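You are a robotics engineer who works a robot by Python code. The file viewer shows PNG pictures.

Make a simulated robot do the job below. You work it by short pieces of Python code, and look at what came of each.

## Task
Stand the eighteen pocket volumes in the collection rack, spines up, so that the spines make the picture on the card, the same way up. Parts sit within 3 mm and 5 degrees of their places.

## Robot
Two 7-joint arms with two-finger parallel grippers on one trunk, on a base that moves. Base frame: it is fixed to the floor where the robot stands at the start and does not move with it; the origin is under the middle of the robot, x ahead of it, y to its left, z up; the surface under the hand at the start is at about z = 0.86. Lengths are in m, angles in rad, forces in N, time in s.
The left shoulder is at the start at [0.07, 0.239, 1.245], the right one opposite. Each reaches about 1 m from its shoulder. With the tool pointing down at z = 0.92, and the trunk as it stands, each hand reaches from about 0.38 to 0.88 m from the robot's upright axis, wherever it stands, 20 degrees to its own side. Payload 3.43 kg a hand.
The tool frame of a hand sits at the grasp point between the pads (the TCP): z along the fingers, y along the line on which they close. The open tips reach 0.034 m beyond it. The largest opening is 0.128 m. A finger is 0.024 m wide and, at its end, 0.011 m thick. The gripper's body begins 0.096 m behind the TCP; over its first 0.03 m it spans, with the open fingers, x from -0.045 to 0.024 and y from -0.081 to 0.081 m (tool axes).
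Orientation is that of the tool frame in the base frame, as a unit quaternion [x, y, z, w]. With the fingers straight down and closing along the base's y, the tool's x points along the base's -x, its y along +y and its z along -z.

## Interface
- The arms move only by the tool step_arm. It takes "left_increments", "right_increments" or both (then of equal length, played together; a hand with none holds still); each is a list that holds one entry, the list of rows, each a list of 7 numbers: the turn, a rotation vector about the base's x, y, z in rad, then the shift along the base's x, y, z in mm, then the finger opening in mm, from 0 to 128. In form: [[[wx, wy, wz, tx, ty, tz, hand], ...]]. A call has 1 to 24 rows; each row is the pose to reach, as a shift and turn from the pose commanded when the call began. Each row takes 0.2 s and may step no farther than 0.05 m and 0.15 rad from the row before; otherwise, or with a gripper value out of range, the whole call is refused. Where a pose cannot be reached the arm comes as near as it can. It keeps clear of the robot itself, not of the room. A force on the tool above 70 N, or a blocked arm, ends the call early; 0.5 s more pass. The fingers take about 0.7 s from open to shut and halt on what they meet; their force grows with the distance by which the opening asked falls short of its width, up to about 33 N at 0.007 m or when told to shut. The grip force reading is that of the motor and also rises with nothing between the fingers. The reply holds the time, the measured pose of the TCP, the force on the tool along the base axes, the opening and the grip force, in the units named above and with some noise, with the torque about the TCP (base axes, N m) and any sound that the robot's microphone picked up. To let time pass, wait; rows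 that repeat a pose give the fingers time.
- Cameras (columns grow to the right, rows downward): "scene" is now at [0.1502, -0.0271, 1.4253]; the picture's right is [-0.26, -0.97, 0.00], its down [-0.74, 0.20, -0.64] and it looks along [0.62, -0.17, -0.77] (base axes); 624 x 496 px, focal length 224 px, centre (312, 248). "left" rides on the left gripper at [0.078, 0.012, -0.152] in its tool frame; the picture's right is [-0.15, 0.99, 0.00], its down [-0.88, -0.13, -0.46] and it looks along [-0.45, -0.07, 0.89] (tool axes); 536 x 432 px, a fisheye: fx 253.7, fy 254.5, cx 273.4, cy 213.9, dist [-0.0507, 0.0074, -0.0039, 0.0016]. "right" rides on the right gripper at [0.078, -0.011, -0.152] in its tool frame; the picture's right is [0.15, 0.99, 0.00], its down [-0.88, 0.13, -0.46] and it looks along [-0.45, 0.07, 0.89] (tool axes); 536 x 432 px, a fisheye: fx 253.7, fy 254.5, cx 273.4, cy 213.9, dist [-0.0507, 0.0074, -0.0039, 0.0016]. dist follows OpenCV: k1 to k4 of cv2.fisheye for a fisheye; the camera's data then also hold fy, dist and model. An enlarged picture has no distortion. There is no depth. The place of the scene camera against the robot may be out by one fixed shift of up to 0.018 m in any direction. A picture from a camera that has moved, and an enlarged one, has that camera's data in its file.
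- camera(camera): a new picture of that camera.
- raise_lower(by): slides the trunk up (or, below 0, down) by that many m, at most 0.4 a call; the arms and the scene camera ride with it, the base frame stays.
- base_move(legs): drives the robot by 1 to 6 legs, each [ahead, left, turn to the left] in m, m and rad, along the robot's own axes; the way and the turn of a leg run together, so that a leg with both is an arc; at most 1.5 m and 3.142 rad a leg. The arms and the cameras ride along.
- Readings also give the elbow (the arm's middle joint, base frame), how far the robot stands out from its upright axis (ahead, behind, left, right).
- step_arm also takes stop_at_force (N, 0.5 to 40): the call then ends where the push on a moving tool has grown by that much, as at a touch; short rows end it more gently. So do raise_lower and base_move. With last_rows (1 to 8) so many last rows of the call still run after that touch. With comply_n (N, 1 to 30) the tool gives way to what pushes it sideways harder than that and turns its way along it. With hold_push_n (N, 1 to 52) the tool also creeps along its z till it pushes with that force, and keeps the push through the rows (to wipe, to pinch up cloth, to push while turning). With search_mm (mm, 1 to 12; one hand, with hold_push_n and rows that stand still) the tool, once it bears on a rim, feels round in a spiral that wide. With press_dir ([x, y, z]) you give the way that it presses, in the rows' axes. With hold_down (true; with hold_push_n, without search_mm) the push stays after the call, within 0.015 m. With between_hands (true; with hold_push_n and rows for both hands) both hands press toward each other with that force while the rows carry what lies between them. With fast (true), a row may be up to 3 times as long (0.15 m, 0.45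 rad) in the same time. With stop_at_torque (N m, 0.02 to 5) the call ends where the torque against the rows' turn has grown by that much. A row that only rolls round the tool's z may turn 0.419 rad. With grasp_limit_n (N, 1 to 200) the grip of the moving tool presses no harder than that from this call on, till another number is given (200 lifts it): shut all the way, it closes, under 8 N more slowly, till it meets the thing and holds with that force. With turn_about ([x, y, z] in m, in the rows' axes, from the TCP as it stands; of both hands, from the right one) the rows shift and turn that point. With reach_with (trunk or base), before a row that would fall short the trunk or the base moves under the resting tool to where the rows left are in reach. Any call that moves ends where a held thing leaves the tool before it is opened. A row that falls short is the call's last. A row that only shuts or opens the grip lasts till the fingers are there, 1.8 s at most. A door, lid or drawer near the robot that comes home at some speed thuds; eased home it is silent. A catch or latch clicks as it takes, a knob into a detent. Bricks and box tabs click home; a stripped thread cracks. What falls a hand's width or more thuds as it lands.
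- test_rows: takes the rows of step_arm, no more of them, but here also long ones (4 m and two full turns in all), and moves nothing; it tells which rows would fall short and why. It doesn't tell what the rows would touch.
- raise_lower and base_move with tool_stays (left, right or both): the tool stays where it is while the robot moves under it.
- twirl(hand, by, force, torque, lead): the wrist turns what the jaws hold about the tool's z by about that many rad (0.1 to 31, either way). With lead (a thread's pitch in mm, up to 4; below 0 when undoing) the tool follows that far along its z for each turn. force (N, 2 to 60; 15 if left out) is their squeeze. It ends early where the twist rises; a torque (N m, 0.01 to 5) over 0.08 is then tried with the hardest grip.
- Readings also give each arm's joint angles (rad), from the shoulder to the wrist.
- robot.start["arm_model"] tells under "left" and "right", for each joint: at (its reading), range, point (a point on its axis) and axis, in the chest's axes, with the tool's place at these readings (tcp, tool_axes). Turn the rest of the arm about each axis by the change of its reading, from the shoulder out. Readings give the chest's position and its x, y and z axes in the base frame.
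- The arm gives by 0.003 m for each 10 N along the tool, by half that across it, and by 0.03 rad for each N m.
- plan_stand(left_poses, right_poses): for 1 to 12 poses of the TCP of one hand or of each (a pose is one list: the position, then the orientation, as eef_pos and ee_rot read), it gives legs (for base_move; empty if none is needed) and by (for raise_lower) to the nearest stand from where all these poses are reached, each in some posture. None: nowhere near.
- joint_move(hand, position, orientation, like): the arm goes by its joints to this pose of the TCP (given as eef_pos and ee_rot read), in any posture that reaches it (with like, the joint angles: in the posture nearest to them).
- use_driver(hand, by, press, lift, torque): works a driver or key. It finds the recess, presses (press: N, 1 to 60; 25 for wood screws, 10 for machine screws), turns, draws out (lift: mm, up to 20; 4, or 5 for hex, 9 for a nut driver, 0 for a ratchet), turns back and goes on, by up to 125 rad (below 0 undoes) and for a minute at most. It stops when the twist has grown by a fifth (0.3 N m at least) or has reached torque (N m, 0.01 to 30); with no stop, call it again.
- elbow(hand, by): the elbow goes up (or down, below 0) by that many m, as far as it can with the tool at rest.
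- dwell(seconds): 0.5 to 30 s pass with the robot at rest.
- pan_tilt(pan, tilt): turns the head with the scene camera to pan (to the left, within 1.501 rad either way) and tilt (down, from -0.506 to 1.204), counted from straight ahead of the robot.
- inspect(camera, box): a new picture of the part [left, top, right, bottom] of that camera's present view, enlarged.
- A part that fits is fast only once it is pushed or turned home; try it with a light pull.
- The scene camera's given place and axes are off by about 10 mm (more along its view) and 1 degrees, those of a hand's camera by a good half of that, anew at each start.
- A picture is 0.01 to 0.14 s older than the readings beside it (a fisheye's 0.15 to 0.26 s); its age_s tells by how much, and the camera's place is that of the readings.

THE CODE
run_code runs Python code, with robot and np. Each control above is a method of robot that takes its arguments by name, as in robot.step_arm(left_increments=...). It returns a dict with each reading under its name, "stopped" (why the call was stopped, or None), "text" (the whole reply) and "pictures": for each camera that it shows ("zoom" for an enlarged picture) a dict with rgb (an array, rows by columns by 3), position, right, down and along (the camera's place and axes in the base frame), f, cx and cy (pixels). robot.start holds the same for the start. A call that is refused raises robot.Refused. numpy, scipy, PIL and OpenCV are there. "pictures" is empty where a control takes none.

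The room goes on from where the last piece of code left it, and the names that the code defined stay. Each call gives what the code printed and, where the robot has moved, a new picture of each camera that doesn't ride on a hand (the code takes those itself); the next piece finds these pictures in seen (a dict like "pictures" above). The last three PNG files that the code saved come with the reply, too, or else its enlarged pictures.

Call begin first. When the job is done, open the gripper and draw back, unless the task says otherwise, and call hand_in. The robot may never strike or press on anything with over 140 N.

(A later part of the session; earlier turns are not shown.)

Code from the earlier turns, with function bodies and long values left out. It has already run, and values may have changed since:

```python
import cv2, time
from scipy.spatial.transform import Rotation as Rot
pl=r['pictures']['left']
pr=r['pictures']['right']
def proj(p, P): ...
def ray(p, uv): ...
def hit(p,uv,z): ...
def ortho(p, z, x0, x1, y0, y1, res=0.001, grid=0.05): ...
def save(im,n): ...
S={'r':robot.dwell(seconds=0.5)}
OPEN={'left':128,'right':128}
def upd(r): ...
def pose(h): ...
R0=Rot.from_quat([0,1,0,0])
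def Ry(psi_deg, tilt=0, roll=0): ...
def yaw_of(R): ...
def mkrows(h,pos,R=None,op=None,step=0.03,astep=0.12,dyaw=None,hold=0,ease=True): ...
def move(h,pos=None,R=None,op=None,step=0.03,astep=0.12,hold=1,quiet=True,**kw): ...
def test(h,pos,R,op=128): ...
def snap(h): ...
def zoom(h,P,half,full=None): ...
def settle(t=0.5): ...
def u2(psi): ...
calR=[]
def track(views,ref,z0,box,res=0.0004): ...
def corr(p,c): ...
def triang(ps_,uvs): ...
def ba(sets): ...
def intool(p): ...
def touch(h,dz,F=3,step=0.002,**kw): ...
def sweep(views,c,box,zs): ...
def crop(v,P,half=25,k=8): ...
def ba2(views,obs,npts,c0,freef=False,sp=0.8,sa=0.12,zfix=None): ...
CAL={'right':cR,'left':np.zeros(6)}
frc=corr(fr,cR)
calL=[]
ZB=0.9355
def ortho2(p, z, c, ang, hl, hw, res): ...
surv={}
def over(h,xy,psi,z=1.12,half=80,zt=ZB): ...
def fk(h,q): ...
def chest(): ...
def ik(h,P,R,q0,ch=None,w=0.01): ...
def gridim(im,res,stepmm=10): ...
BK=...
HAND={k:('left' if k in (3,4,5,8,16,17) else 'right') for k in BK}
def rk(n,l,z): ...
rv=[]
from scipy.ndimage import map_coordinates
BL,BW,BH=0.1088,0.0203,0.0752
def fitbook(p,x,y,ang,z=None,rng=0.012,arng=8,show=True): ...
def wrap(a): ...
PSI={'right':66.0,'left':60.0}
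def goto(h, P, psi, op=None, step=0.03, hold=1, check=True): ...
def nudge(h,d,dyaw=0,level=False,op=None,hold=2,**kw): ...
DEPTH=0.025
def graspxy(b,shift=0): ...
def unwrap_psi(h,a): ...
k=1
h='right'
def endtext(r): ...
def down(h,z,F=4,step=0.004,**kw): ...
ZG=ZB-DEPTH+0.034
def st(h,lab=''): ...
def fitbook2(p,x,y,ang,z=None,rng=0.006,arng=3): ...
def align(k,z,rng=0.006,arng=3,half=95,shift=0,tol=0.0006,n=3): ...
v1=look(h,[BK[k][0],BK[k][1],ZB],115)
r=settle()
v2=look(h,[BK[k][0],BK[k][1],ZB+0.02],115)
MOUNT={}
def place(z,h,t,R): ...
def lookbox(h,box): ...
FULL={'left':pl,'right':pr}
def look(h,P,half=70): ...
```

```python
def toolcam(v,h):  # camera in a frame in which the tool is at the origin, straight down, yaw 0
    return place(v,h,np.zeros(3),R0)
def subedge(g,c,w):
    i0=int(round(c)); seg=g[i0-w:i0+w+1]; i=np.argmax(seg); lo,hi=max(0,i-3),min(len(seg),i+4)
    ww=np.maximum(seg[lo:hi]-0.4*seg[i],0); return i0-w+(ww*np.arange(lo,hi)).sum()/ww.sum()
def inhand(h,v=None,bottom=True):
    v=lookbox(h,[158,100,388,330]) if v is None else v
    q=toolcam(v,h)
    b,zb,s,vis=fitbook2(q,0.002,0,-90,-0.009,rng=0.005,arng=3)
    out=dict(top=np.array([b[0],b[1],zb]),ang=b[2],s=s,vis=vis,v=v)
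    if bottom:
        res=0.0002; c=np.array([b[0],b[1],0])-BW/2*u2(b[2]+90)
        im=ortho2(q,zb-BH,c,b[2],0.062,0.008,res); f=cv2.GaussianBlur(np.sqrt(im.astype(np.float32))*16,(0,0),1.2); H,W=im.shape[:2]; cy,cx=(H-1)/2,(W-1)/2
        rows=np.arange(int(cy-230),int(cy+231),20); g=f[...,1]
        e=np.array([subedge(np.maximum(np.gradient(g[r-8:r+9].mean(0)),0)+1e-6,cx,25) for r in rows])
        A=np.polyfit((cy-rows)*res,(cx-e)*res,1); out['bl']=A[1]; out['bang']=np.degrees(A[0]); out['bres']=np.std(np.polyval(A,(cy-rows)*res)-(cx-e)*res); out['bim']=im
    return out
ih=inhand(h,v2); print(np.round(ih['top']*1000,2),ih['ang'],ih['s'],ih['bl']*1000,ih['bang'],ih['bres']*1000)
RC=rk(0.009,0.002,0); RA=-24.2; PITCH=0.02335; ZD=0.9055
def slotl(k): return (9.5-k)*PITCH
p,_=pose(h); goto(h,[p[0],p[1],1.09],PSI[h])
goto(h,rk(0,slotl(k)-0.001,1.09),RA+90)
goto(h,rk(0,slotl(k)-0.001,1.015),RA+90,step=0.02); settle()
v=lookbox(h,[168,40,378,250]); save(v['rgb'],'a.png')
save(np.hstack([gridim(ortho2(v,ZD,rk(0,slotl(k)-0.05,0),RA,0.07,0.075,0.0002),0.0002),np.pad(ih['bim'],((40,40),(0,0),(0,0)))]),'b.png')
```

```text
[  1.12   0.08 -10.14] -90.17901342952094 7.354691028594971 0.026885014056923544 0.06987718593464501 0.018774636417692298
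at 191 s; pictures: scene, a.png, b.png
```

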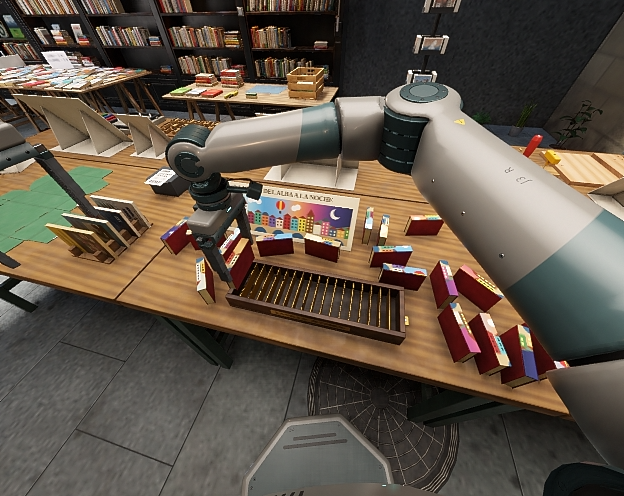

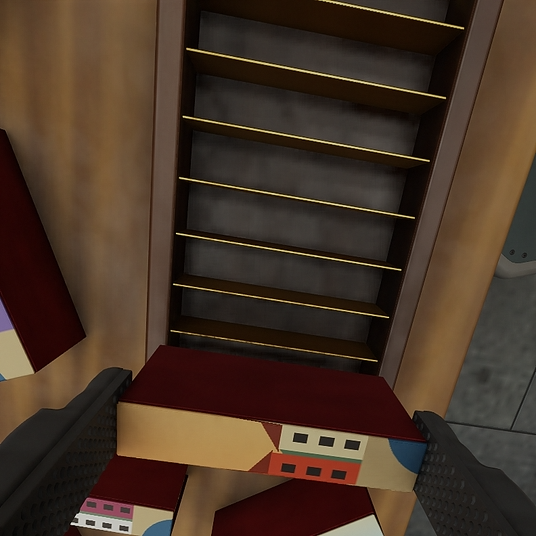

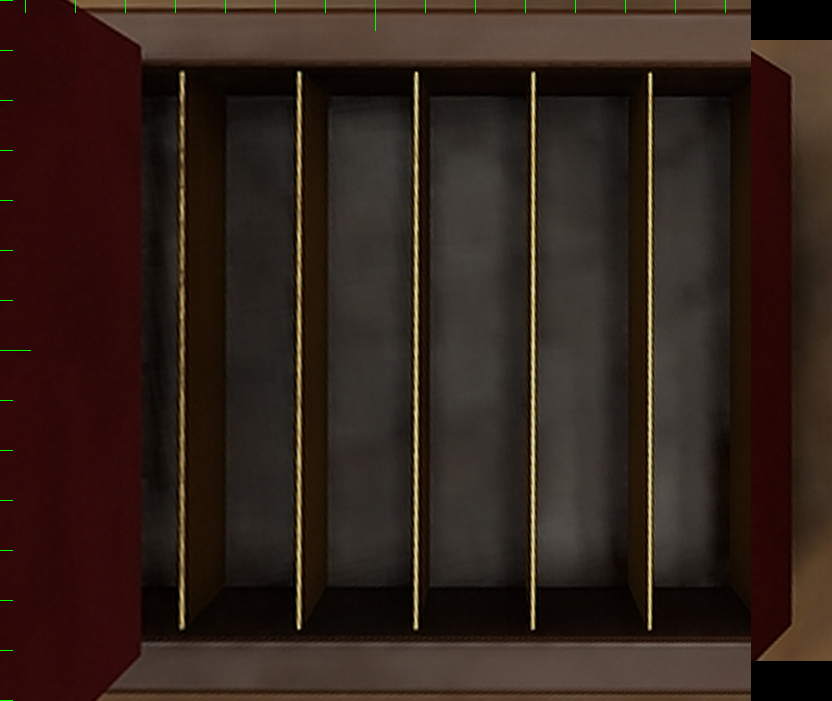

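```python
DL=0.1116
def fitslot(v,k,js=None):
    js=list(range(k,min(k+5,18))) if js is None else js
    res=0.0002; lc=np.mean([(9-j)*PITCH for j in js]); hw=len(js)*PITCH/2+0.004
    im=ortho2(v,ZD,rk(0,lc,0),RA,0.066,round(hw/res)*res,res); H,W=im.shape[:2]; cy,cx=(H-1)/2,(W-1)/2
    g=cv2.GaussianBlur(im[...,:2].astype(np.float32).mean(2),(0,0),1.0); ridge=g-0.5*(np.roll(g,7,1)+np.roll(g,-7,1))
    rows=np.arange(int(cy-240),int(cy+241),20); D=[]; vis=im.copy()
    for j in js:
        c=cx-((9-j)*PITCH-lc)/res
        e=np.array([subedge(np.maximum(ridge[r-8:r+9].mean(0),0)+1e-6,c,26) for r in rows])
        A=np.polyfit(rows-cy,e,1); rs=np.std(np.polyval(A,rows-cy)-e)
        rr=np.arange(H); prof=map_coordinates(ridge,[rr,np.polyval(A,rr-cy)],order=1); lev=np.median(prof[rows])
        if rs>1.0 or lev<20: continue
        ends=[]
        for sg in (-1,1):
            i=int(cy+sg*240); th=0.5*np.median(prof[min(i,i-sg*40):max(i,i-sg*40)])
            while 0<i<H-1 and prof[i+sg]>th: i+=sg
            ends.append(i+sg*(prof[i]-th)/max(prof[i]-prof[min(max(i+sg,0),H-1)],1e-6))
        D.append((j,lc+(cx-A[1])*res,np.degrees(A[0]),(cy-np.mean(ends))*res,(ends[1]-ends[0])*res))
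        for e_ in ends: cv2.drawMarker(vis,(int(round(np.polyval(A,e_-cy))),int(round(e_))),(0,255,0),cv2.MARKER_CROSS,11,1)
    D=np.array(D)
    if len(D)==0: raise RuntimeError('no dividers')
    Lm=np.median(D[:,4])
    if len(D)>=3: pit=-np.polyfit(D[:,0],D[:,1],1)[0]; sc=PITCH/pit
    else: sc=DL/Lm; pit=PITCH/sc
    w=1/(1+np.abs(D[:,0]-k)); l=np.sum(w*(D[:,1]+(D[:,0]-k+0.5)*pit))/w.sum(); da=np.median(D[:,2])
    n=np.median(D[:,3]+np.radians(da)*(D[:,1]-l))
    c=rk(n,l,ZD); c=v['position']+(c-v['position'])*sc
    return dict(c=c,ang=RA+da,sc=sc,L=Lm*sc,D=D,vis=vis)
def bookfoot(h,ih):
    t,R=pose(h); M=R*R0.inv(); foot=ih['top']+np.array([0,0,-BH])+ih.get('bl',0)*u2(ih['ang']+90)
    d=M.apply(u2(ih['ang']+0.5*ih.get('bang',0)))
    return t+M.apply(foot),np.degrees(np.arctan2(d[1],d[0]))
def servo(k,ih,gap,n=5,tol=0.0003,js=None):
    h=HAND[k]
    for it in range(n):
        settle(); v=lookbox(h,[168,40,378,250]); fs=fitslot(v,k,js); ft,a=bookfoot(h,ih)
        d=fs['c']+[0,0,gap]-ft; da=wrap(fs['ang']-a); dn,dl=d@u2(RA),d@u2(RA+90)
        print(' servo',k,'dn %.2f dl %.2f dz %.1f da %.2f'%(dn*1000,dl*1000,d[2]*1000,da),'nd',len(fs['D']),'zd %.4f L %.1f'%(fs['c'][2],fs['L']*1000),'slot n,l',np.round([(fs['c']-RC)@u2(RA)*1000,((fs['c']-RC)@u2(RA+90)-slotl(k))*1000],1))
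        if abs(dn)<tol*1.3 and abs(dl)<tol and abs(da)<0.2 and abs(d[2])<0.002: return True,v,fs,d
        if np.hypot(dn,dl)>0.008 or abs(fs['c'][2]-ZD)>0.005: raise RuntimeError('odd slot fit')
        if abs(d[2])<0.001: d[2]=0
        nudge(h,d,da if abs(da)>0.12 else 0)
    return False,v,fs,d
ok,v,fs,d=servo(k,ih,0.008); print(ok, np.round(fs['D'],4))
ih2=inhand(h,bottom=False); print(np.round(ih2['top']*1000,2),ih2['ang'], np.degrees(pose(h)[1].apply([0,0,1])[:2]))
save(v['rgb'],'a.png'); save(fs['vis'],'b.png')
```

```text
servo 1 dn -1.29 dl 0.23 dz -16.5 da -0.01 nd 5 zd 0.9060 L 111.3 slot n,l [0.  0.1]
 servo 1 dn 0.84 dl 0.68 dz 0.3 da -0.03 nd 5 zd 0.9052 L 111.3 slot n,l [0.6 0.1]
 servo 1 dn -0.33 dl 0.21 dz 0.1 da -0.00 nd 5 zd 0.9054 L 111.3 slot n,l [0.2 0.6]
True [[ 1.000e+00  1.874e-01  7.500e-03  2.000e-04  1.115e-01]
 [ 2.000e+00  1.641e-01 -2.810e-02  2.000e-04  1.113e-01]
 [ 3.000e+00  1.407e-01 -3.790e-02  2.000e-04  1.112e-01]
 [ 4.000e+00  1.174e-01 -2.650e-02  1.000e-04  1.112e-01]
 [ 5.000e+00  9.410e-02 -3.780e-02  1.000e-04  1.112e-01]]
[  1.07   0.08 -10.09] -90.13360679522512 [-0.09615597 -0.06234666]
at 195 s; pictures: scene, a.png, b.png
```

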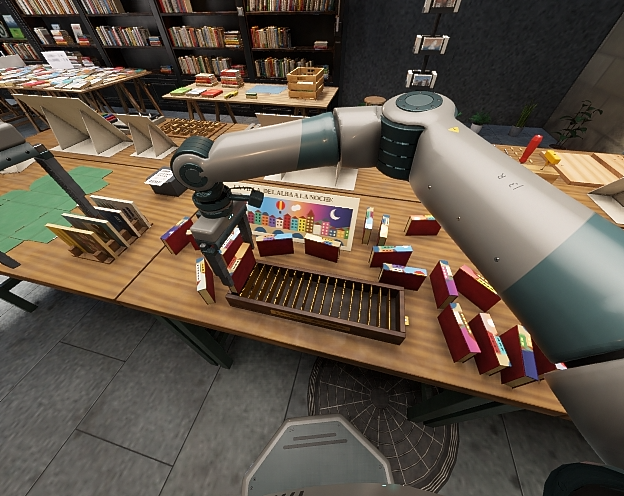

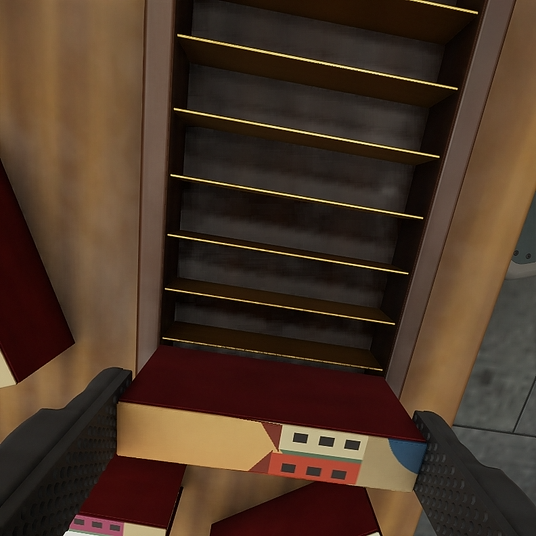

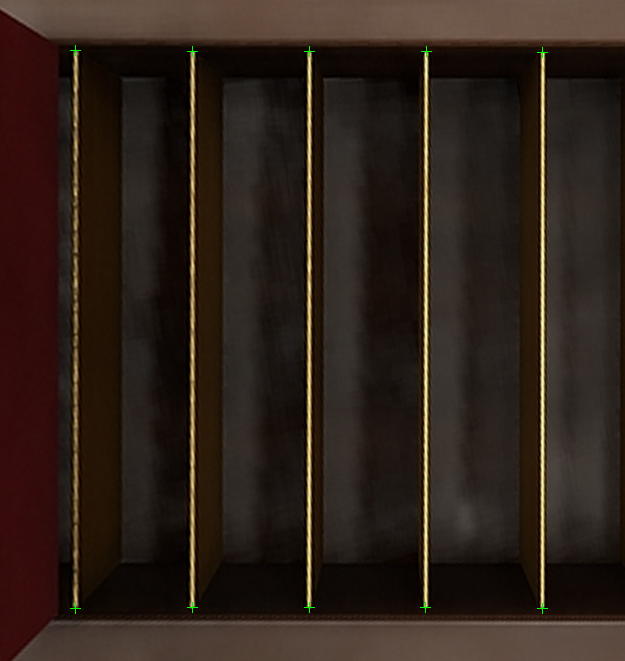

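```python
DL=0.1113
z0=pose(h)[0][2]
r=down(h,z0-0.016,F=3,step=0.002); print(endtext(r),r[h+'_eef_pos'],r[h+'_ft_force']); r=settle(); print(r[h+'_mean force'],r[h+'_ft_torque'])
va=lookbox(h,[168,100,378,310])
if pose(h)[0][2]<z0-0.013 and abs(r[h+'_mean force'][2]+1.1)<1.5:
    r=down(h,z0-0.050,F=3,step=0.002); print(endtext(r),r[h+'_eef_pos'],r[h+'_ft_force']); r=settle(); print(r[h+'_mean force'],r[h+'_ft_torque'])
vb=lookbox(h,[168,100,378,310]); print('foot',bookfoot(h,ih))
ih2=inhand(h,bottom=False); print(np.round(ih2['top']*1000,2),ih2['ang'])
save(np.hstack([va['rgb'],vb['rgb']]),'a.png')
```

```text
[] [0.6265, 0.1578, 0.983] [0.0, -0.2, -2.0]
[-0.09, -0.46, -1.17] [-0.03, 0.03, -0.01]
["stopped in row 18 (right hand): the force on the tool changed by as much as was asked; the commanded pose now lies on the row's line, as far along as the tool got"] [0.6271, 0.1589, 0.9531] [-0.7, 0.8, 1.1]
[-0.19, -0.31, 0.5] [-0.03, -0.02, -0.01]
foot (array([0.62719719, 0.15964719, 0.86775937]), np.float64(-24.226117098002884))
[  1.02   0.09 -10.06] -90.14639243561481
at 202 s; pictures: scene, a.png
```

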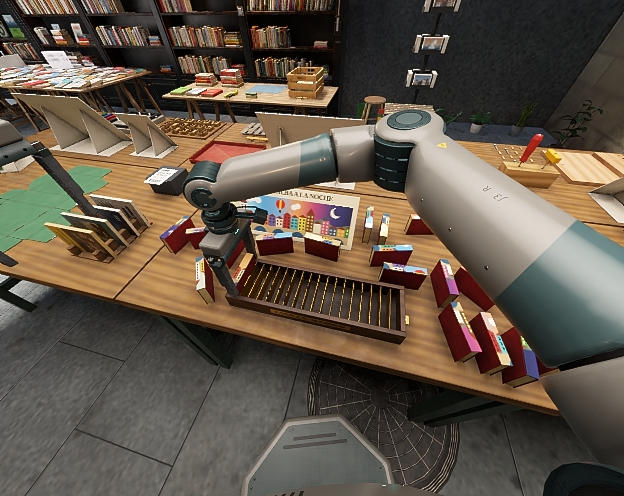

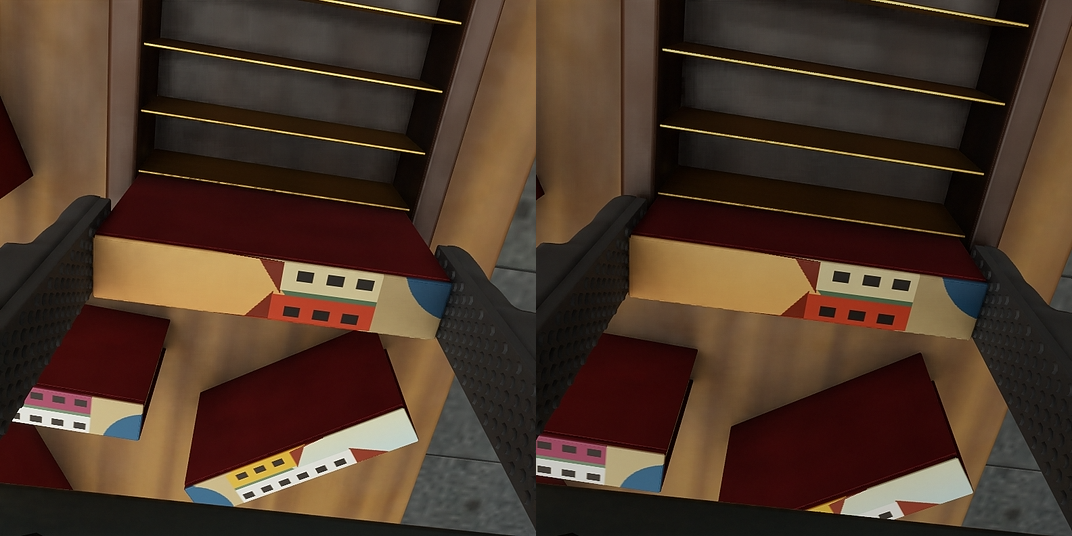

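```python
def release(k):
    h=HAND[k]; nudge(h,[0,0,0],op=124,hold=3); r=settle()
    if r[h+'_opening']<0.121: raise RuntimeError('not open')
    nudge(h,[0,0,0.045],hold=1); settle(); v=lookbox(h,[168,90,378,300])
    b,zb,s,vis=fitbook2(v,*rk(0,slotl(k),0)[:2],RA,0.9435,rng=0.003,arng=1.6)
    msg=''
    if k<18:
        try:
            fs=fitslot(v,k); d=np.array([b[0],b[1],zb])-fs['c']; msg='vs slot: dn %.1f dl %.1f above dividers %.1f da %.2f'%(d@u2(RA)*1000,d@u2(RA+90)*1000,d[2]*1000,wrap(b[2]-fs['ang']))
        except Exception as e: msg=str(e)
    print(' placed',k,'zb %.4f s %.1f'%(zb,s),msg)
    p,_=pose(h); goto(h,[p[0],p[1],1.10],PSI[h],op=128)
    return v
v=release(1); save(v['rgb'],'a.png')
goto(h,[0.60,-0.2,1.12],20); goto(h,[0.745,-0.30,1.12],-50); settle()
v=look(h,[0.75,-0.25,ZB],85); ims=[]
for kk in (2,6):
    b,s,vis=fitbook(v,*BK[kk],rng=0.014,arng=10); print(kk,np.round(b,4),s); BK[kk]=b; ims.append(vis)
save(np.hstack(ims),'b.png'); save(v['rgb'],'c.png'); v26=v
```

```text
placed 1 zb 0.9449 s 8.0 vs slot: dn 0.5 dl -1.5 above dividers 39.5 da 0.02
2 [  0.727   -0.2815 151.9657] 8.656940460205078
6 [  0.773   -0.2477 156.1665] 9.262866973876953
at 213 s; pictures: scene, a.png, b.png, c.png
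```

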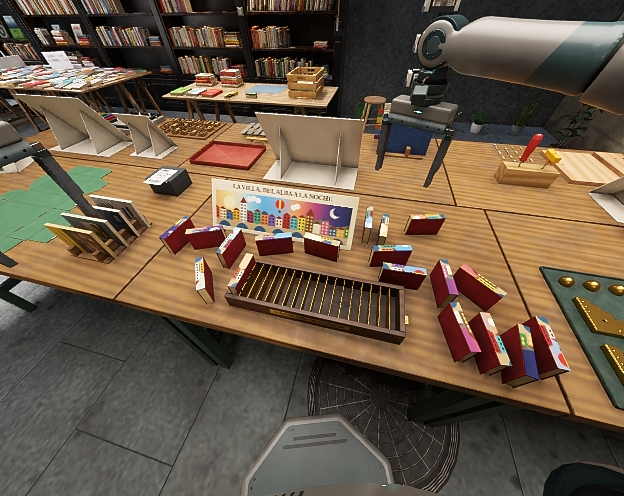

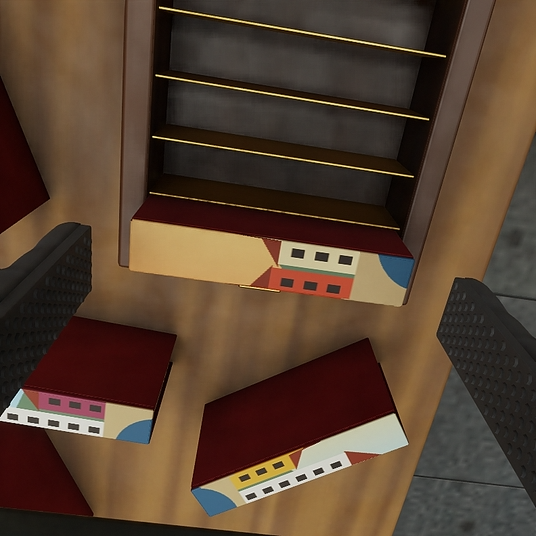

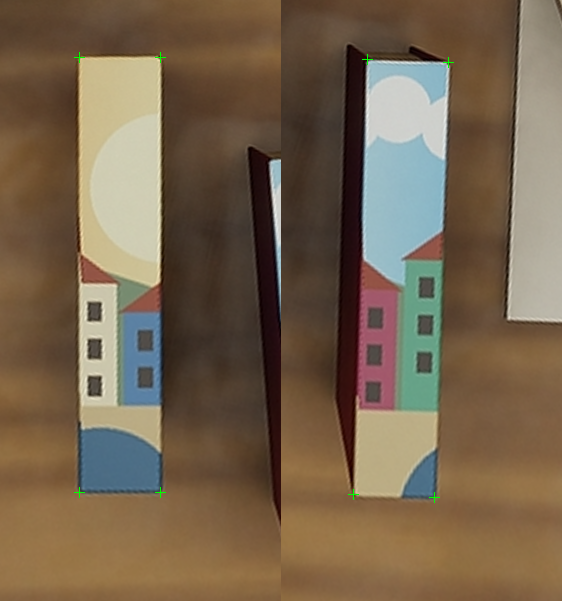

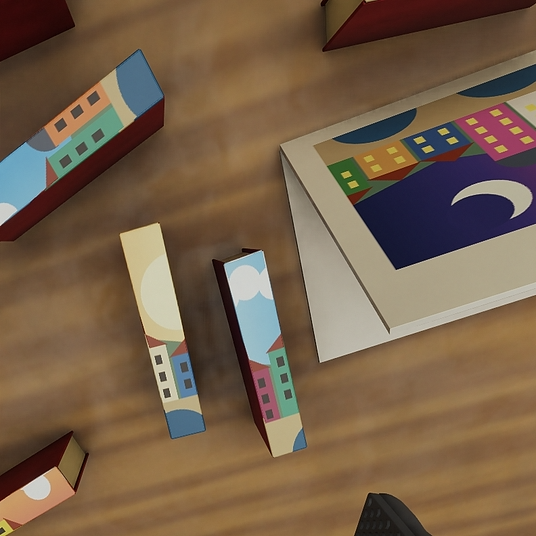

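```python
ct=triang([frc,v26],[(208,288),(390,332)]); cb=hit(v26,np.array([280.,147]),0.862); print('card top',ct,'bottom',cb,'rack frame',[(np.round((c-RC)@u2(RA),3),np.round((c-RC)@u2(RA+90),3)) for c in (ct,cb)])
DONE={1}
def rectpts(c,ang,L,W,n=25):
    t=np.linspace(-.5,.5,n); a=np.concatenate([t,t,t*0-.5,t*0+.5])*L; b=np.concatenate([t*0-.5,t*0+.5,t,t])*W
    return np.array([c[0],c[1],0])+a[:,None]*u2(ang)+b[:,None]*u2(ang+90)
def rdist(P,c,ang,L,W):
    d=P-np.array([c[0],c[1],0]); a=np.abs(d@u2(ang))-L/2; b=np.abs(d@u2(ang+90))-W/2
    return np.min(np.where((a<0)&(b<0),np.maximum(a,b),np.hypot(np.maximum(a,0),np.maximum(b,0))))
def clear(k,op=128,shift=0,th=0.018,gone=()):
    g=graspxy(BK[k],shift); out=[]
    for sg in (1,-1):
        P=rectpts(g+sg*(op/2000+th/2)*u2(BK[k][2]),BK[k][2],th,0.024)
        ds={j:rdist(P,BK[j],BK[j][2],0.11,0.0205) for j in BK if j!=k and j not in DONE and j not in gone}
        ds['card']=rdist(P,cb+0.035*u2(RA)+0.235*u2(RA+90),RA,0.07,0.47)
        ds['row']=rdist(P,RC,RA,0.11,0.42)
        j=min(ds,key=ds.get); out.append((j,round(ds[j]*1000,1)))
    return out
for kk in range(2,19): print(kk,clear(kk,gone=range(kk)))
def pick(k,op=128,shift=0,depth=DEPTH,zt=1.10):
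    h=HAND[k]; zg=ZB-depth+0.034
    P=graspxy(BK[k],shift); P[2]=zt
    goto(h,P,unwrap_psi(h,BK[k][2]+90),op=op)
    settle(); v=look(h,[BK[k][0],BK[k][1],ZB],70); b,s,vis=fitbook(v,*BK[k],rng=0.012,arng=7); print(' first',np.round(b,4),round(s,1)); BK[k]=b
    if s<6: save(vis,'a.png'); raise RuntimeError('weak fit')
    cl=clear(k,op,shift,th=0.018 if depth>0.019 else 0.012); print(' clear',cl)
    if min(c[1] for c in cl)<2: raise RuntimeError('tight')
    P=graspxy(BK[k],shift); P[2]=1.04; goto(h,P,unwrap_psi(h,BK[k][2]+90))
    r=down(h,0.985,F=4,step=0.005)
    if endtext(r): raise RuntimeError(str(endtext(r)))
    v,vis=align(k,0.985,0.005,2.4,shift=shift,tol=0.001,n=2)
    r=down(h,zg,F=4,step=0.004)
    if endtext(r): raise RuntimeError(str(endtext(r)))
    v,vis2=align(k,zg,0.004,2.4,half=115,shift=shift,n=3)
    if shift: 
        nudge(h,-shift*u2(BK[k][2]),op=op-2*abs(shift)*1000,hold=1)
    nudge(h,[0,0,0],op=min(114,OPEN[h]),hold=1); nudge(h,[0,0,0],op=90,hold=3,grasp_limit_n=25); r=settle()
    print(' grip',r[h+'_opening'],r[h+'_grip_force'],r[h+'_mean force'])
    if not 0.106<r[h+'_opening']<0.112: raise RuntimeError('odd width')
    nudge(h,[0,0,0.012],hold=1); r=settle(); ih=inhand(h)
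    print(' in hand',np.round(ih['top']*1000,2),'ang %.2f s %.1f bl %.2f bang %.2f res %.2f'%(ih['ang'],ih['s'],ih['bl']*1000,ih['bang'],ih['bres']*1000),r[h+'_mean force'])
    p,_=pose(h); goto(h,[p[0],p[1],1.05],PSI[h],step=0.015,hold=0); goto(h,[p[0],p[1],zt],PSI[h])
    ih['pickvis']=vis
    return ih
ih=pick(2); save(ih['v']['rgb'],'a.png')
```

```text
card top [ 0.77652237 -0.20509814  1.01585127] bottom [ 0.70098782 -0.16862509  0.862     ] rack frame [(np.float64(0.287), np.float64(-0.072)), (np.float64(0.203), np.float64(-0.07))]
2 [(7, np.float64(10.5)), (6, np.float64(30.0))]
3 [('card', np.float64(13.4)), ('card', np.float64(35.7))]
4 [('row', np.float64(54.5)), (5, np.float64(35.2))]
5 [('card', np.float64(23.7)), ('row', np.float64(68.6))]
6 [('card', np.float64(29.0)), ('card', np.float64(96.3))]
7 [(15, np.float64(45.6)), (9, np.float64(45.3))]
8 [('card', np.float64(20.2)), ('row', np.float64(50.4))]
9 [(15, np.float64(15.3)), ('row', np.float64(35.2))]
10 [(18, np.float64(33.3)), (13, np.float64(42.1))]
11 [(15, np.float64(36.1)), (18, np.float64(14.9))]
12 [('card', np.float64(155.1)), (15, np.float64(188.4))]
13 [(15, np.float64(8.2)), (18, np.float64(42.7))]
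14 [(18, np.float64(64.7)), (15, np.float64(-7.5))]
15 [('row', np.float64(107.6)), ('row', np.float64(151.0))]
16 [('card', np.float64(41.7)), (17, np.float64(13.9))]
17 [('card', np.float64(160.4)), ('card', np.float64(45.4))]
18 [('row', np.float64(221.4)), ('row', np.float64(239.7))]
 first [  0.727   -0.2802 151.9654] 8.6
 clear [(7, np.float64(10.2)), (6, np.float64(28.9))]
 align 2 [  0.7264  -0.2804 151.9654] zb 0.9361 s 8.8 d [ 0.3  0.8 -0.8] da 0.22
 align 2 [  0.7271  -0.2806 151.9654] zb 0.9356 s 8.9 d [-0.2  0.3  0.3] da 0.22
 grip 0.1093 23.1 [-0.08, 0.52, 0.19]
 in hand [ 1.75 -0.01 -9.36] ang -89.74 s 8.1 bl 0.70 bang 0.04 res 0.01 [0.35, 0.06, -1.39]
at 230 s; pictures: scene, a.png
```

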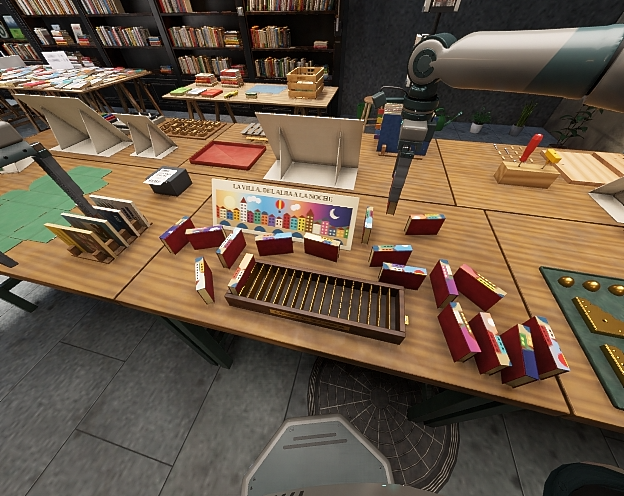

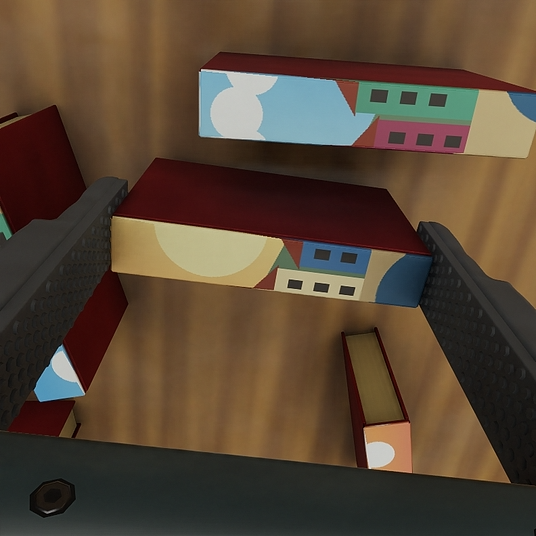

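```python
def nl(p): d=np.array(p)-RC; return d@u2(RA),d@u2(RA+90)
def carry(k,ih):
    h=HAND[k]; p,_=pose(h); n,l=nl(p)
    if n>0.14 and l>-0.25: goto(h,rk(0.11,l,1.10),PSI[h],hold=0)
    l=slotl(k)-ih['top'][0]-ih.get('bl',0)
    goto(h,rk(0,l,1.09),RA+90-wrap(ih['ang']+90),step=0.025)
    goto(h,rk(0,l,1.045),PSI[h],step=0.02)
def insert(k,ih,js=None):
    h=HAND[k]
    ok,v,fs,d=servo(k,ih,0.050,n=1,js=js)   # foot above the books already set
    ih2=inhand(h,bottom=False); dv=(ih2['top']-ih['top'])*1000
    if np.abs(dv[:2]).max()>0.6 or abs(dv[2])>1.2: print(' in-hand changed',dv); raise RuntimeError('slipped')
    z=pose(h)[0][2]; r=down(h,z-0.042,F=3,step=0.003)
    if endtext(r): raise RuntimeError(str(endtext(r)))
    ok,v,fs,d=servo(k,ih,0.008,js=js)
    if not ok: print(' servo not settled')
    z0=pose(h)[0][2]; r=down(h,z0-0.052,F=3,step=0.0023); r2=settle(); ft,a=bookfoot(h,ih)
    print(' down: stop' if endtext(r) else ' down: no stop','foot z %.4f'%ft[2],r2[h+'_mean force'],r2[h+'_ft_torque'])
    if ft[2]>0.8715 or not endtext(r): raise RuntimeError('not seated')
    return v
carry(2,ih); v=insert(2,ih); v2_=release(2); DONE.add(2); save(np.hstack([v['rgb'],v2_['rgb']]),'a.png')
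```

```text
move err 3.1 mm 0.42 deg [ 2.6  1.6 -0.3]
 servo 2 dn -2.05 dl 1.86 dz -3.9 da -0.16 nd 5 zd 0.9056 L 111.4 slot n,l [-0.1  0.4]
 servo 2 dn 0.39 dl -0.15 dz 0.1 da -0.15 nd 5 zd 0.9051 L 111.4 slot n,l [-0.   1.7]
 servo 2 dn 0.20 dl 0.49 dz -0.2 da 0.37 nd 5 zd 0.9053 L 111.4 slot n,l [0.5 1.1]
 servo 2 dn 0.38 dl -0.10 dz 0.1 da -0.16 nd 5 zd 0.9052 L 111.4 slot n,l [0.3 1. ]
 down: stop foot z 0.8667 [0.0, -0.18, 0.1] [-0.06, 0.02, -0.04]
 placed 2 zb 0.9431 s 9.7 vs slot: dn -0.8 dl -0.1 above dividers 38.0 da -0.03
at 258 s; pictures: scene, a.png
```

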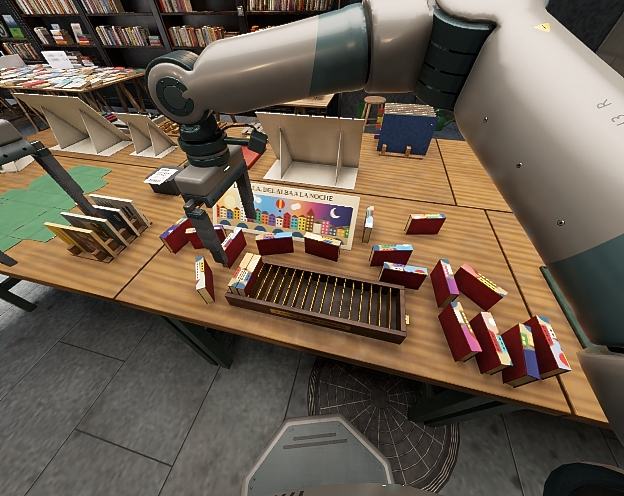

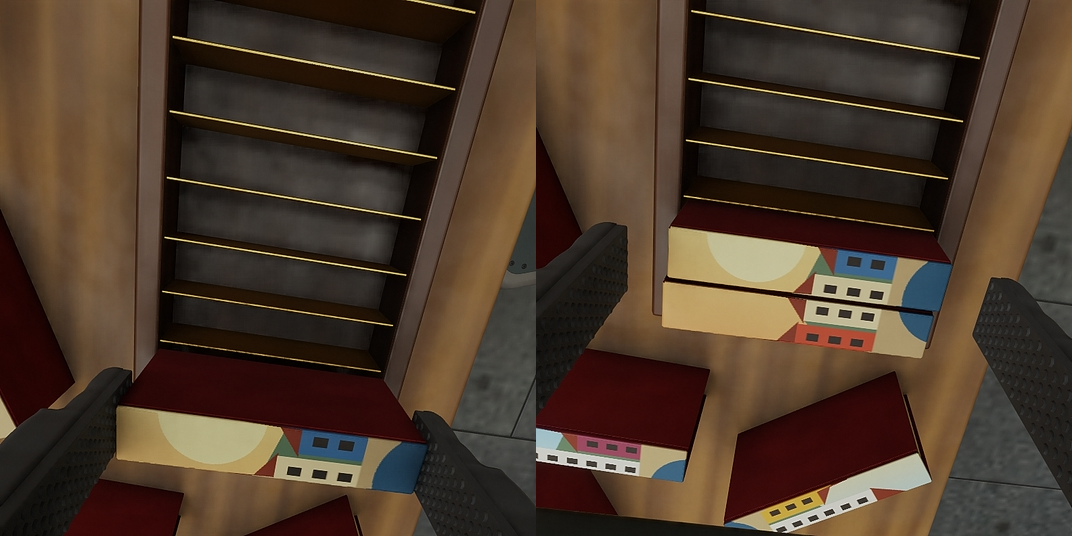

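```python
def park(h):
    if h=='right': goto(h,[0.55,-0.42,1.13],30)
    else: goto(h,[0.62,0.45,1.14],66)
park('right')
h='left'; ims=[]
for kk,P,psi in ((17,[0.84,0.38,1.11],66),(16,[0.82,0.33,1.11],66),(8,[0.76,0.09,1.11],66),(3,[0.70,-0.04,1.11],100)):
    goto(h,P,psi); settle(); v=look(h,[BK[kk][0],BK[kk][1],ZB],75)
    b,s,vis=fitbook(v,*BK[kk],rng=0.018,arng=14); print(kk,np.round(b,4),s); BK[kk]=b; ims.append(vis)
    if kk==17: save(v['rgb'],'b.png')
save(np.hstack(ims),'a.png')
```

```text
move err 3.1 mm 0.62 deg [-3.1 -0.1  0.4]
17 [  0.8463   0.3763 147.7891] 5.9006733894348145
16 [  0.8152   0.2821 -89.9988] 7.549223899841309
8 [ 7.41500e-01  6.90000e-02 -9.28863e+01] 7.723014831542969
3 [ 0.7023 -0.0739 58.3454] 7.77324104309082
at 274 s; pictures: scene, b.png, a.png
```

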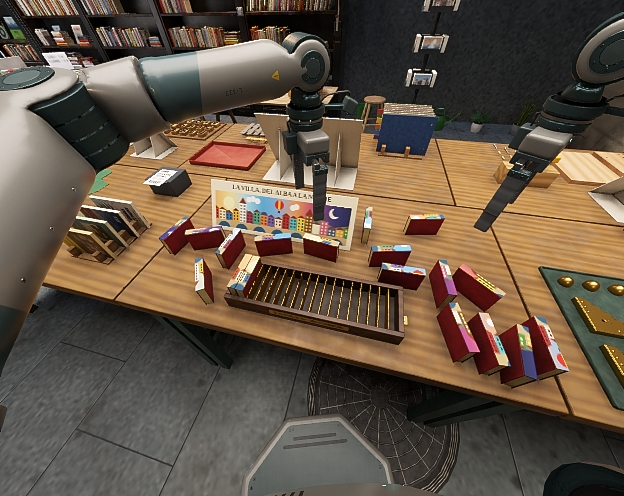

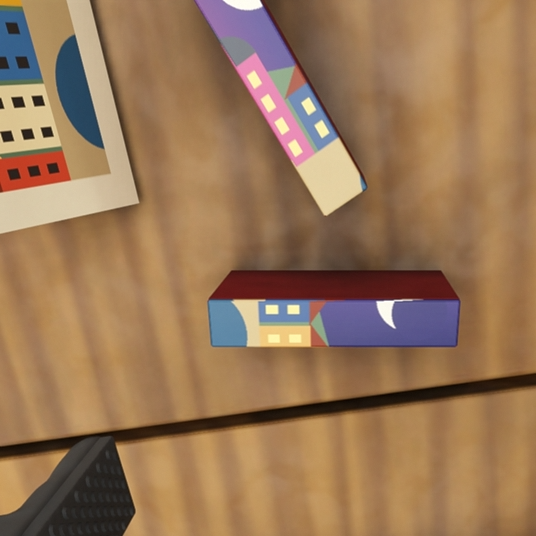

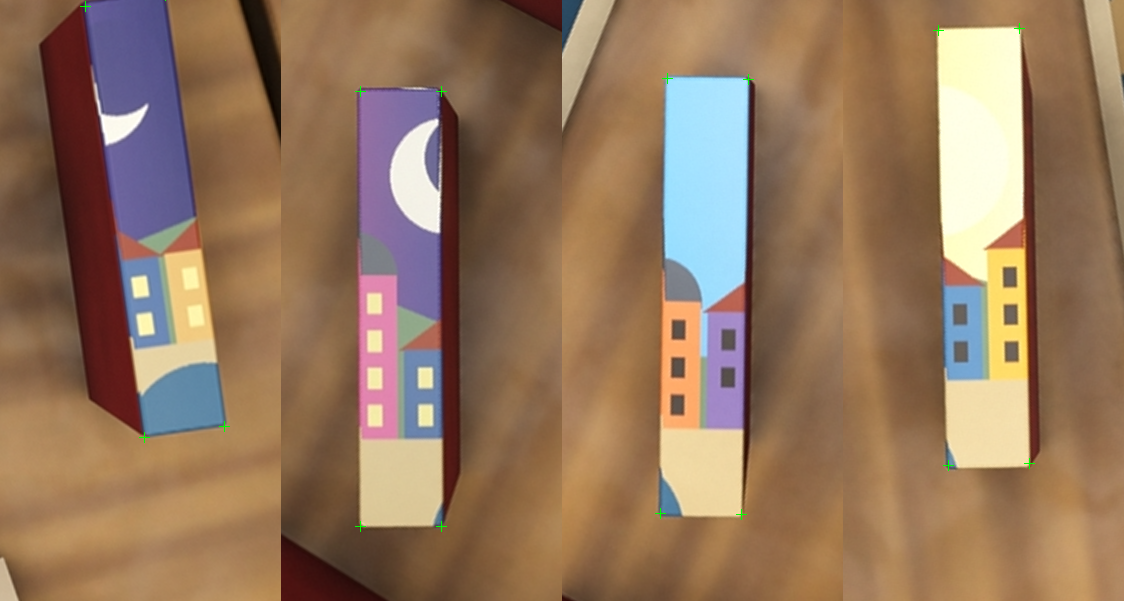

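```python
_inhand0=inhand
def inhand(h,v=None,bottom=True):
    o=_inhand0(h,v,bottom)
    if not bottom: return o
    q=toolcam(o['v'],h); a=o['ang']+o['bang']; E0=o['top']+[0,0,-BH]+(o['bl']-BW/2)*u2(o['ang']+90)
    res=0.0002; s=np.arange(-0.062,0.06201,res); hs=np.arange(0.006,0.030,0.001)
    P=E0+s[None,:,None]*u2(a)+hs[:,None,None]*np.array([0,0,1.]); uv=proj(q,P).astype(np.float32)
    im=cv2.remap(q['rgb'],uv[...,0],uv[...,1],cv2.INTER_CUBIC); g=cv2.GaussianBlur(im[...,1].astype(np.float32),(0,0),1.0); gr=np.gradient(g,axis=1); c=(len(s)-1)/2
    e0=np.median([subedge(np.maximum(-gr[i],0)+1e-6,c-0.055/res,14) for i in range(len(hs))]); e1=np.median([subedge(np.maximum(gr[i],0)+1e-6,c+0.055/res,14) for i in range(len(hs))])
    L=(e1-e0)*res; E=E0+((e0+e1)/2-c)*res*u2(a); o['Lb']=L
    if abs(L-0.110)<0.002: E=q['position']+(E-q['position'])*0.110/L
    else: E=E0; print(' cover length odd',L)
    o['foot']=E+BW/2*u2(a+90)
    return o
for vv in (v2,ih['v']):
    o=inhand('right',vv); print(np.round(o['top']*1000,2),o['bl']*1000,o['Lb'],np.round(o['foot']*1000,2))
BLH={'right':0.1088,'left':0.1096}
BL=BLH['left']
ih=pick(3); print(ih['Lb'],np.round(ih['foot']*1000,2)); save(ih['v']['rgb'],'a.png')
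```

```text
[  1.12   0.08 -10.14] 0.026885014056923544 0.10965589092507205 [ 1.350e+00  7.000e-02 -8.605e+01]
[ 1.75 -0.01 -9.36] 0.7031596308171899 0.10990972634077624 [ 2.510e+00  3.000e-02 -8.475e+01]
 first [ 0.7012 -0.0727 58.3453] 8.4
 clear [(8, np.float64(11.9)), ('card', np.float64(33.5))]
 align 3 [ 0.7016 -0.074  58.2894] zb 0.9363 s 7.7 d [ 0.1 -0.3  0.4] da -0.39
 align 3 [ 0.7012 -0.0742 58.2893] zb 0.9352 s 7.9 d [-0.2 -0.3 -0.5] da 0.09
 align 3 [ 0.7014 -0.072  58.2892] zb 0.9359 s 7.6 d [-0.3 -0.2 -0.6] da 0.09
 grip 0.1093 22.5 [-0.32, -0.49, 0.1]
 in hand [ 1.79  0.66 -9.3 ] ang -90.00 s 7.8 bl 0.27 bang -0.08 res 0.01 [-0.13, 0.12, -1.36]
0.11006212531419808 [  2.02   1.   -84.36]
at 293 s; pictures: scene, a.png
```

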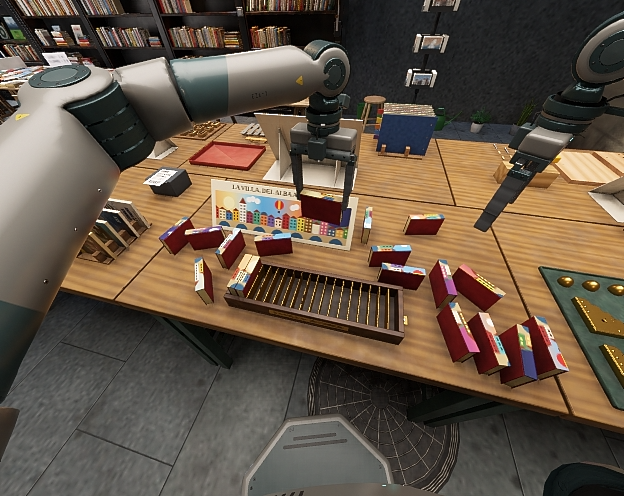

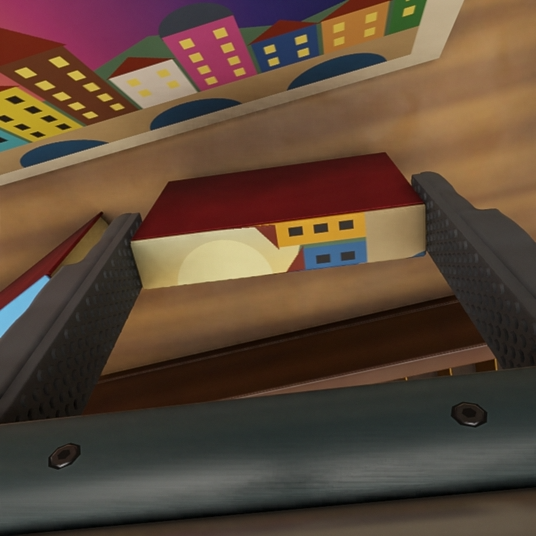

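```python
def bookfoot(h,ih):
    t,R=pose(h); M=R*R0.inv(); d=M.apply(u2(ih['ang']+0.5*ih.get('bang',0)))
    return t+M.apply(ih['foot']),np.degrees(np.arctan2(d[1],d[0]))
carry(3,ih); v=insert(3,ih); v2_=release(3); DONE.add(3); save(np.hstack([v['rgb'],v2_['rgb']]),'a.png')
```

```text
servo 3 dn -0.17 dl -0.16 dz -4.1 da 0.42 nd 5 zd 0.9083 L 111.8 slot n,l [-0.1  0.4]
 servo 3 dn -0.61 dl 1.02 dz 0.2 da 0.41 nd 5 zd 0.9076 L 111.7 slot n,l [-2.   0.7]
 servo 3 dn -0.54 dl 0.85 dz 0.3 da -0.07 nd 5 zd 0.9075 L 111.6 slot n,l [-1.7  0.8]
 servo 3 dn 0.57 dl -0.14 dz 0.4 da -0.07 nd 5 zd 0.9074 L 111.7 slot n,l [-0.6  0.1]
 servo 3 dn 0.35 dl -0.47 dz -0.0 da -0.07 nd 5 zd 0.9068 L 111.6 slot n,l [-0.6 -0.1]
 servo 3 dn -0.04 dl 0.35 dz 0.1 da -0.07 nd 5 zd 0.9088 L 111.7 slot n,l [-0.6 -0. ]
 servo not settled
 down: stop foot z 0.8697 [-0.36, -0.55, -0.78] [-0.02, 0.0, -0.01]
 placed 3 zb 0.9451 s 8.7 vs slot: dn 0.7 dl 0.5 above dividers 36.4 da 0.37
move err 3.2 mm 0.14 deg [-1.3  2.9 -0.5]
at 321 s; pictures: scene, a.png
```

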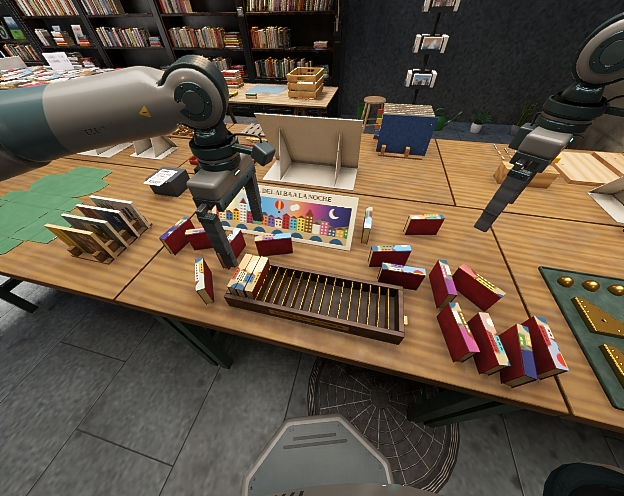

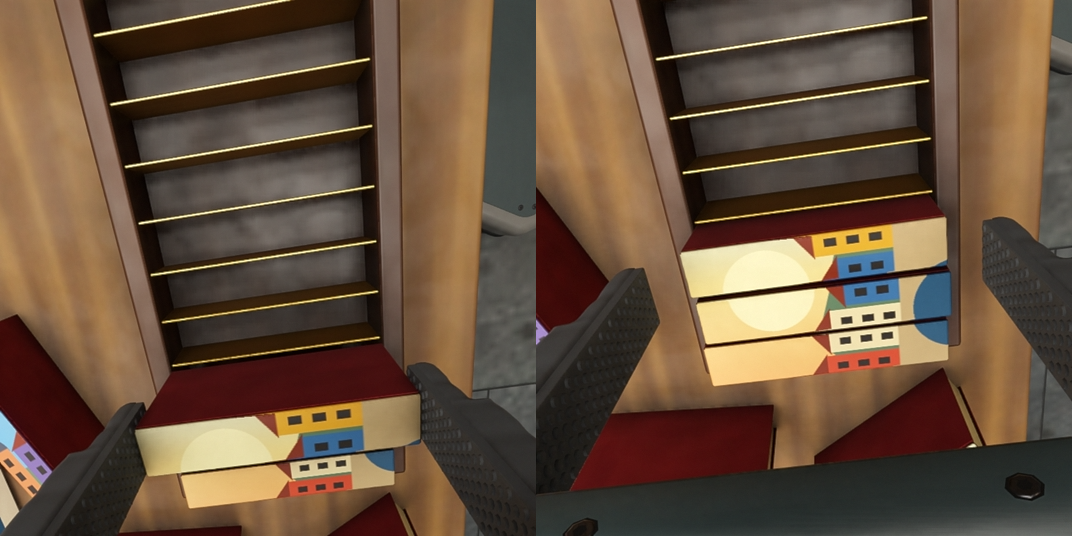

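```python
def servo(k,ih,gap,n=7,tol=0.00033,js=None):
    h=HAND[k]
    for it in range(n):
        settle(); v=lookbox(h,[168,40,378,250]); fs=fitslot(v,k,js); ft,a=bookfoot(h,ih)
        d=fs['c']+[0,0,gap]-ft; da=wrap(fs['ang']-a); dn,dl=d@u2(RA),d@u2(RA+90)
        print(' servo',k,'dn %.2f dl %.2f dz %.1f da %.2f'%(dn*1000,dl*1000,d[2]*1000,da),'nd',len(fs['D']),'zd %.4f L %.1f'%(fs['c'][2],fs['L']*1000))
        tl=tol*(1+0.1*it)
        if abs(dn)<tl*1.3 and abs(dl)<tl and abs(da)<0.22 and abs(d[2])<0.002: return True,v,fs,d
        if np.hypot(dn,dl)>0.008 or abs(fs['c'][2]-ZD)>0.006: raise RuntimeError('odd slot fit')
        if abs(d[2])<0.0015: d[2]=0
        g=1 if it==0 else 0.75
        nudge(h,d*[g,g,1],da*0.8 if abs(da)>0.18 else 0)
    return False,v,fs,d
def insert(k,ih,js=None):
    h=HAND[k]
    ok,v,fs,d=servo(k,ih,0.050,n=1,js=js)
    ih2=inhand(h,bottom=False); dv=(ih2['top']-ih['top'])*1000
    if np.abs(dv[:2]).max()>0.6 or abs(dv[2])>1.2: print(' in-hand changed',dv); raise RuntimeError('slipped')
    z=pose(h)[0][2]; r=down(h,z-0.042,F=3,step=0.003)
    if endtext(r): raise RuntimeError(str(endtext(r)))
    ok,v,fs,d=servo(k,ih,0.008,js=js)
    if not ok: raise RuntimeError('servo not settled')
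    return seat(k,ih,v)
def seat(k,ih,v=None):
    h=HAND[k]
    z0=pose(h)[0][2]; r=down(h,z0-0.052,F=3,step=0.0023); r2=settle(); ft,a=bookfoot(h,ih)
    print(' down: stop' if endtext(r) else ' down: no stop','foot z %.4f'%ft[2],r2[h+'_mean force'],r2[h+'_ft_torque'])
    if ft[2]>(0.8705 if h=='right' else 0.873) or not endtext(r): raise RuntimeError('not seated')
    return v
def do(k,**kw):
    global BL,ih
    BL=BLH[HAND[k]]
    ih=pick(k,**kw); print(' foot',np.round(ih['foot']*1000,2),'Lb %.4f'%ih['Lb'])
    carry(k,ih); v=insert(k,ih); v2_=release(k); DONE.add(k)
    save(np.hstack([ih['v']['rgb'],v['rgb'],v2_['rgb']]),'book%d.png'%k)
do(4)
```

```text
first [   0.6441    0.2712 -169.4616] 8.1
 clear [('row', np.float64(55.9)), (5, np.float64(36.8))]
 align 4 [   0.6448    0.2691 -169.3264] zb 0.9364 s 7.7 d [0.7 0.2 1.9] da 0.28
 align 4 [   0.6448    0.269  -169.3724] zb 0.9355 s 8.2 d [ 0.4 -0.5 -0.4] da -0.08
 align 4 [   0.6448    0.2692 -169.3717] zb 0.9368 s 7.6 d [ 0.1 -0.3  0.4] da -0.08
 grip 0.1092 22.4 [-0.09, -0.49, 0.12]
 in hand [ 2.3   0.55 -9.42] ang -90.00 s 7.7 bl -0.02 bang -0.22 res 0.03 [0.13, -0.16, -1.11]
move err 3.1 mm 0.36 deg [ 0.6 -1.3  2.7]
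 foot [  2.27   0.2  -84.59] Lb 0.1100
 servo 4 dn 0.50 dl 0.79 dz -2.3 da 0.35 nd 5 zd 0.9097 L 111.7
 servo 4 dn -1.07 dl 0.16 dz 0.7 da 0.34 nd 5 zd 0.9079 L 111.6
 servo 4 dn -0.19 dl 0.13 dz 0.9 da 0.34 nd 5 zd 0.9087 L 111.6
 servo 4 dn 0.32 dl -0.03 dz 0.4 da -0.16 nd 5 zd 0.9091 L 111.6
 down: stop foot z 0.8691 [-0.44, -0.24, -0.63] [0.01, 0.06, -0.01]
 placed 4 zb 0.9445 s 8.5 vs slot: dn -0.8 dl -0.0 above dividers 36.1 da 0.21
at 371 s; pictures: scene, book4.png
```

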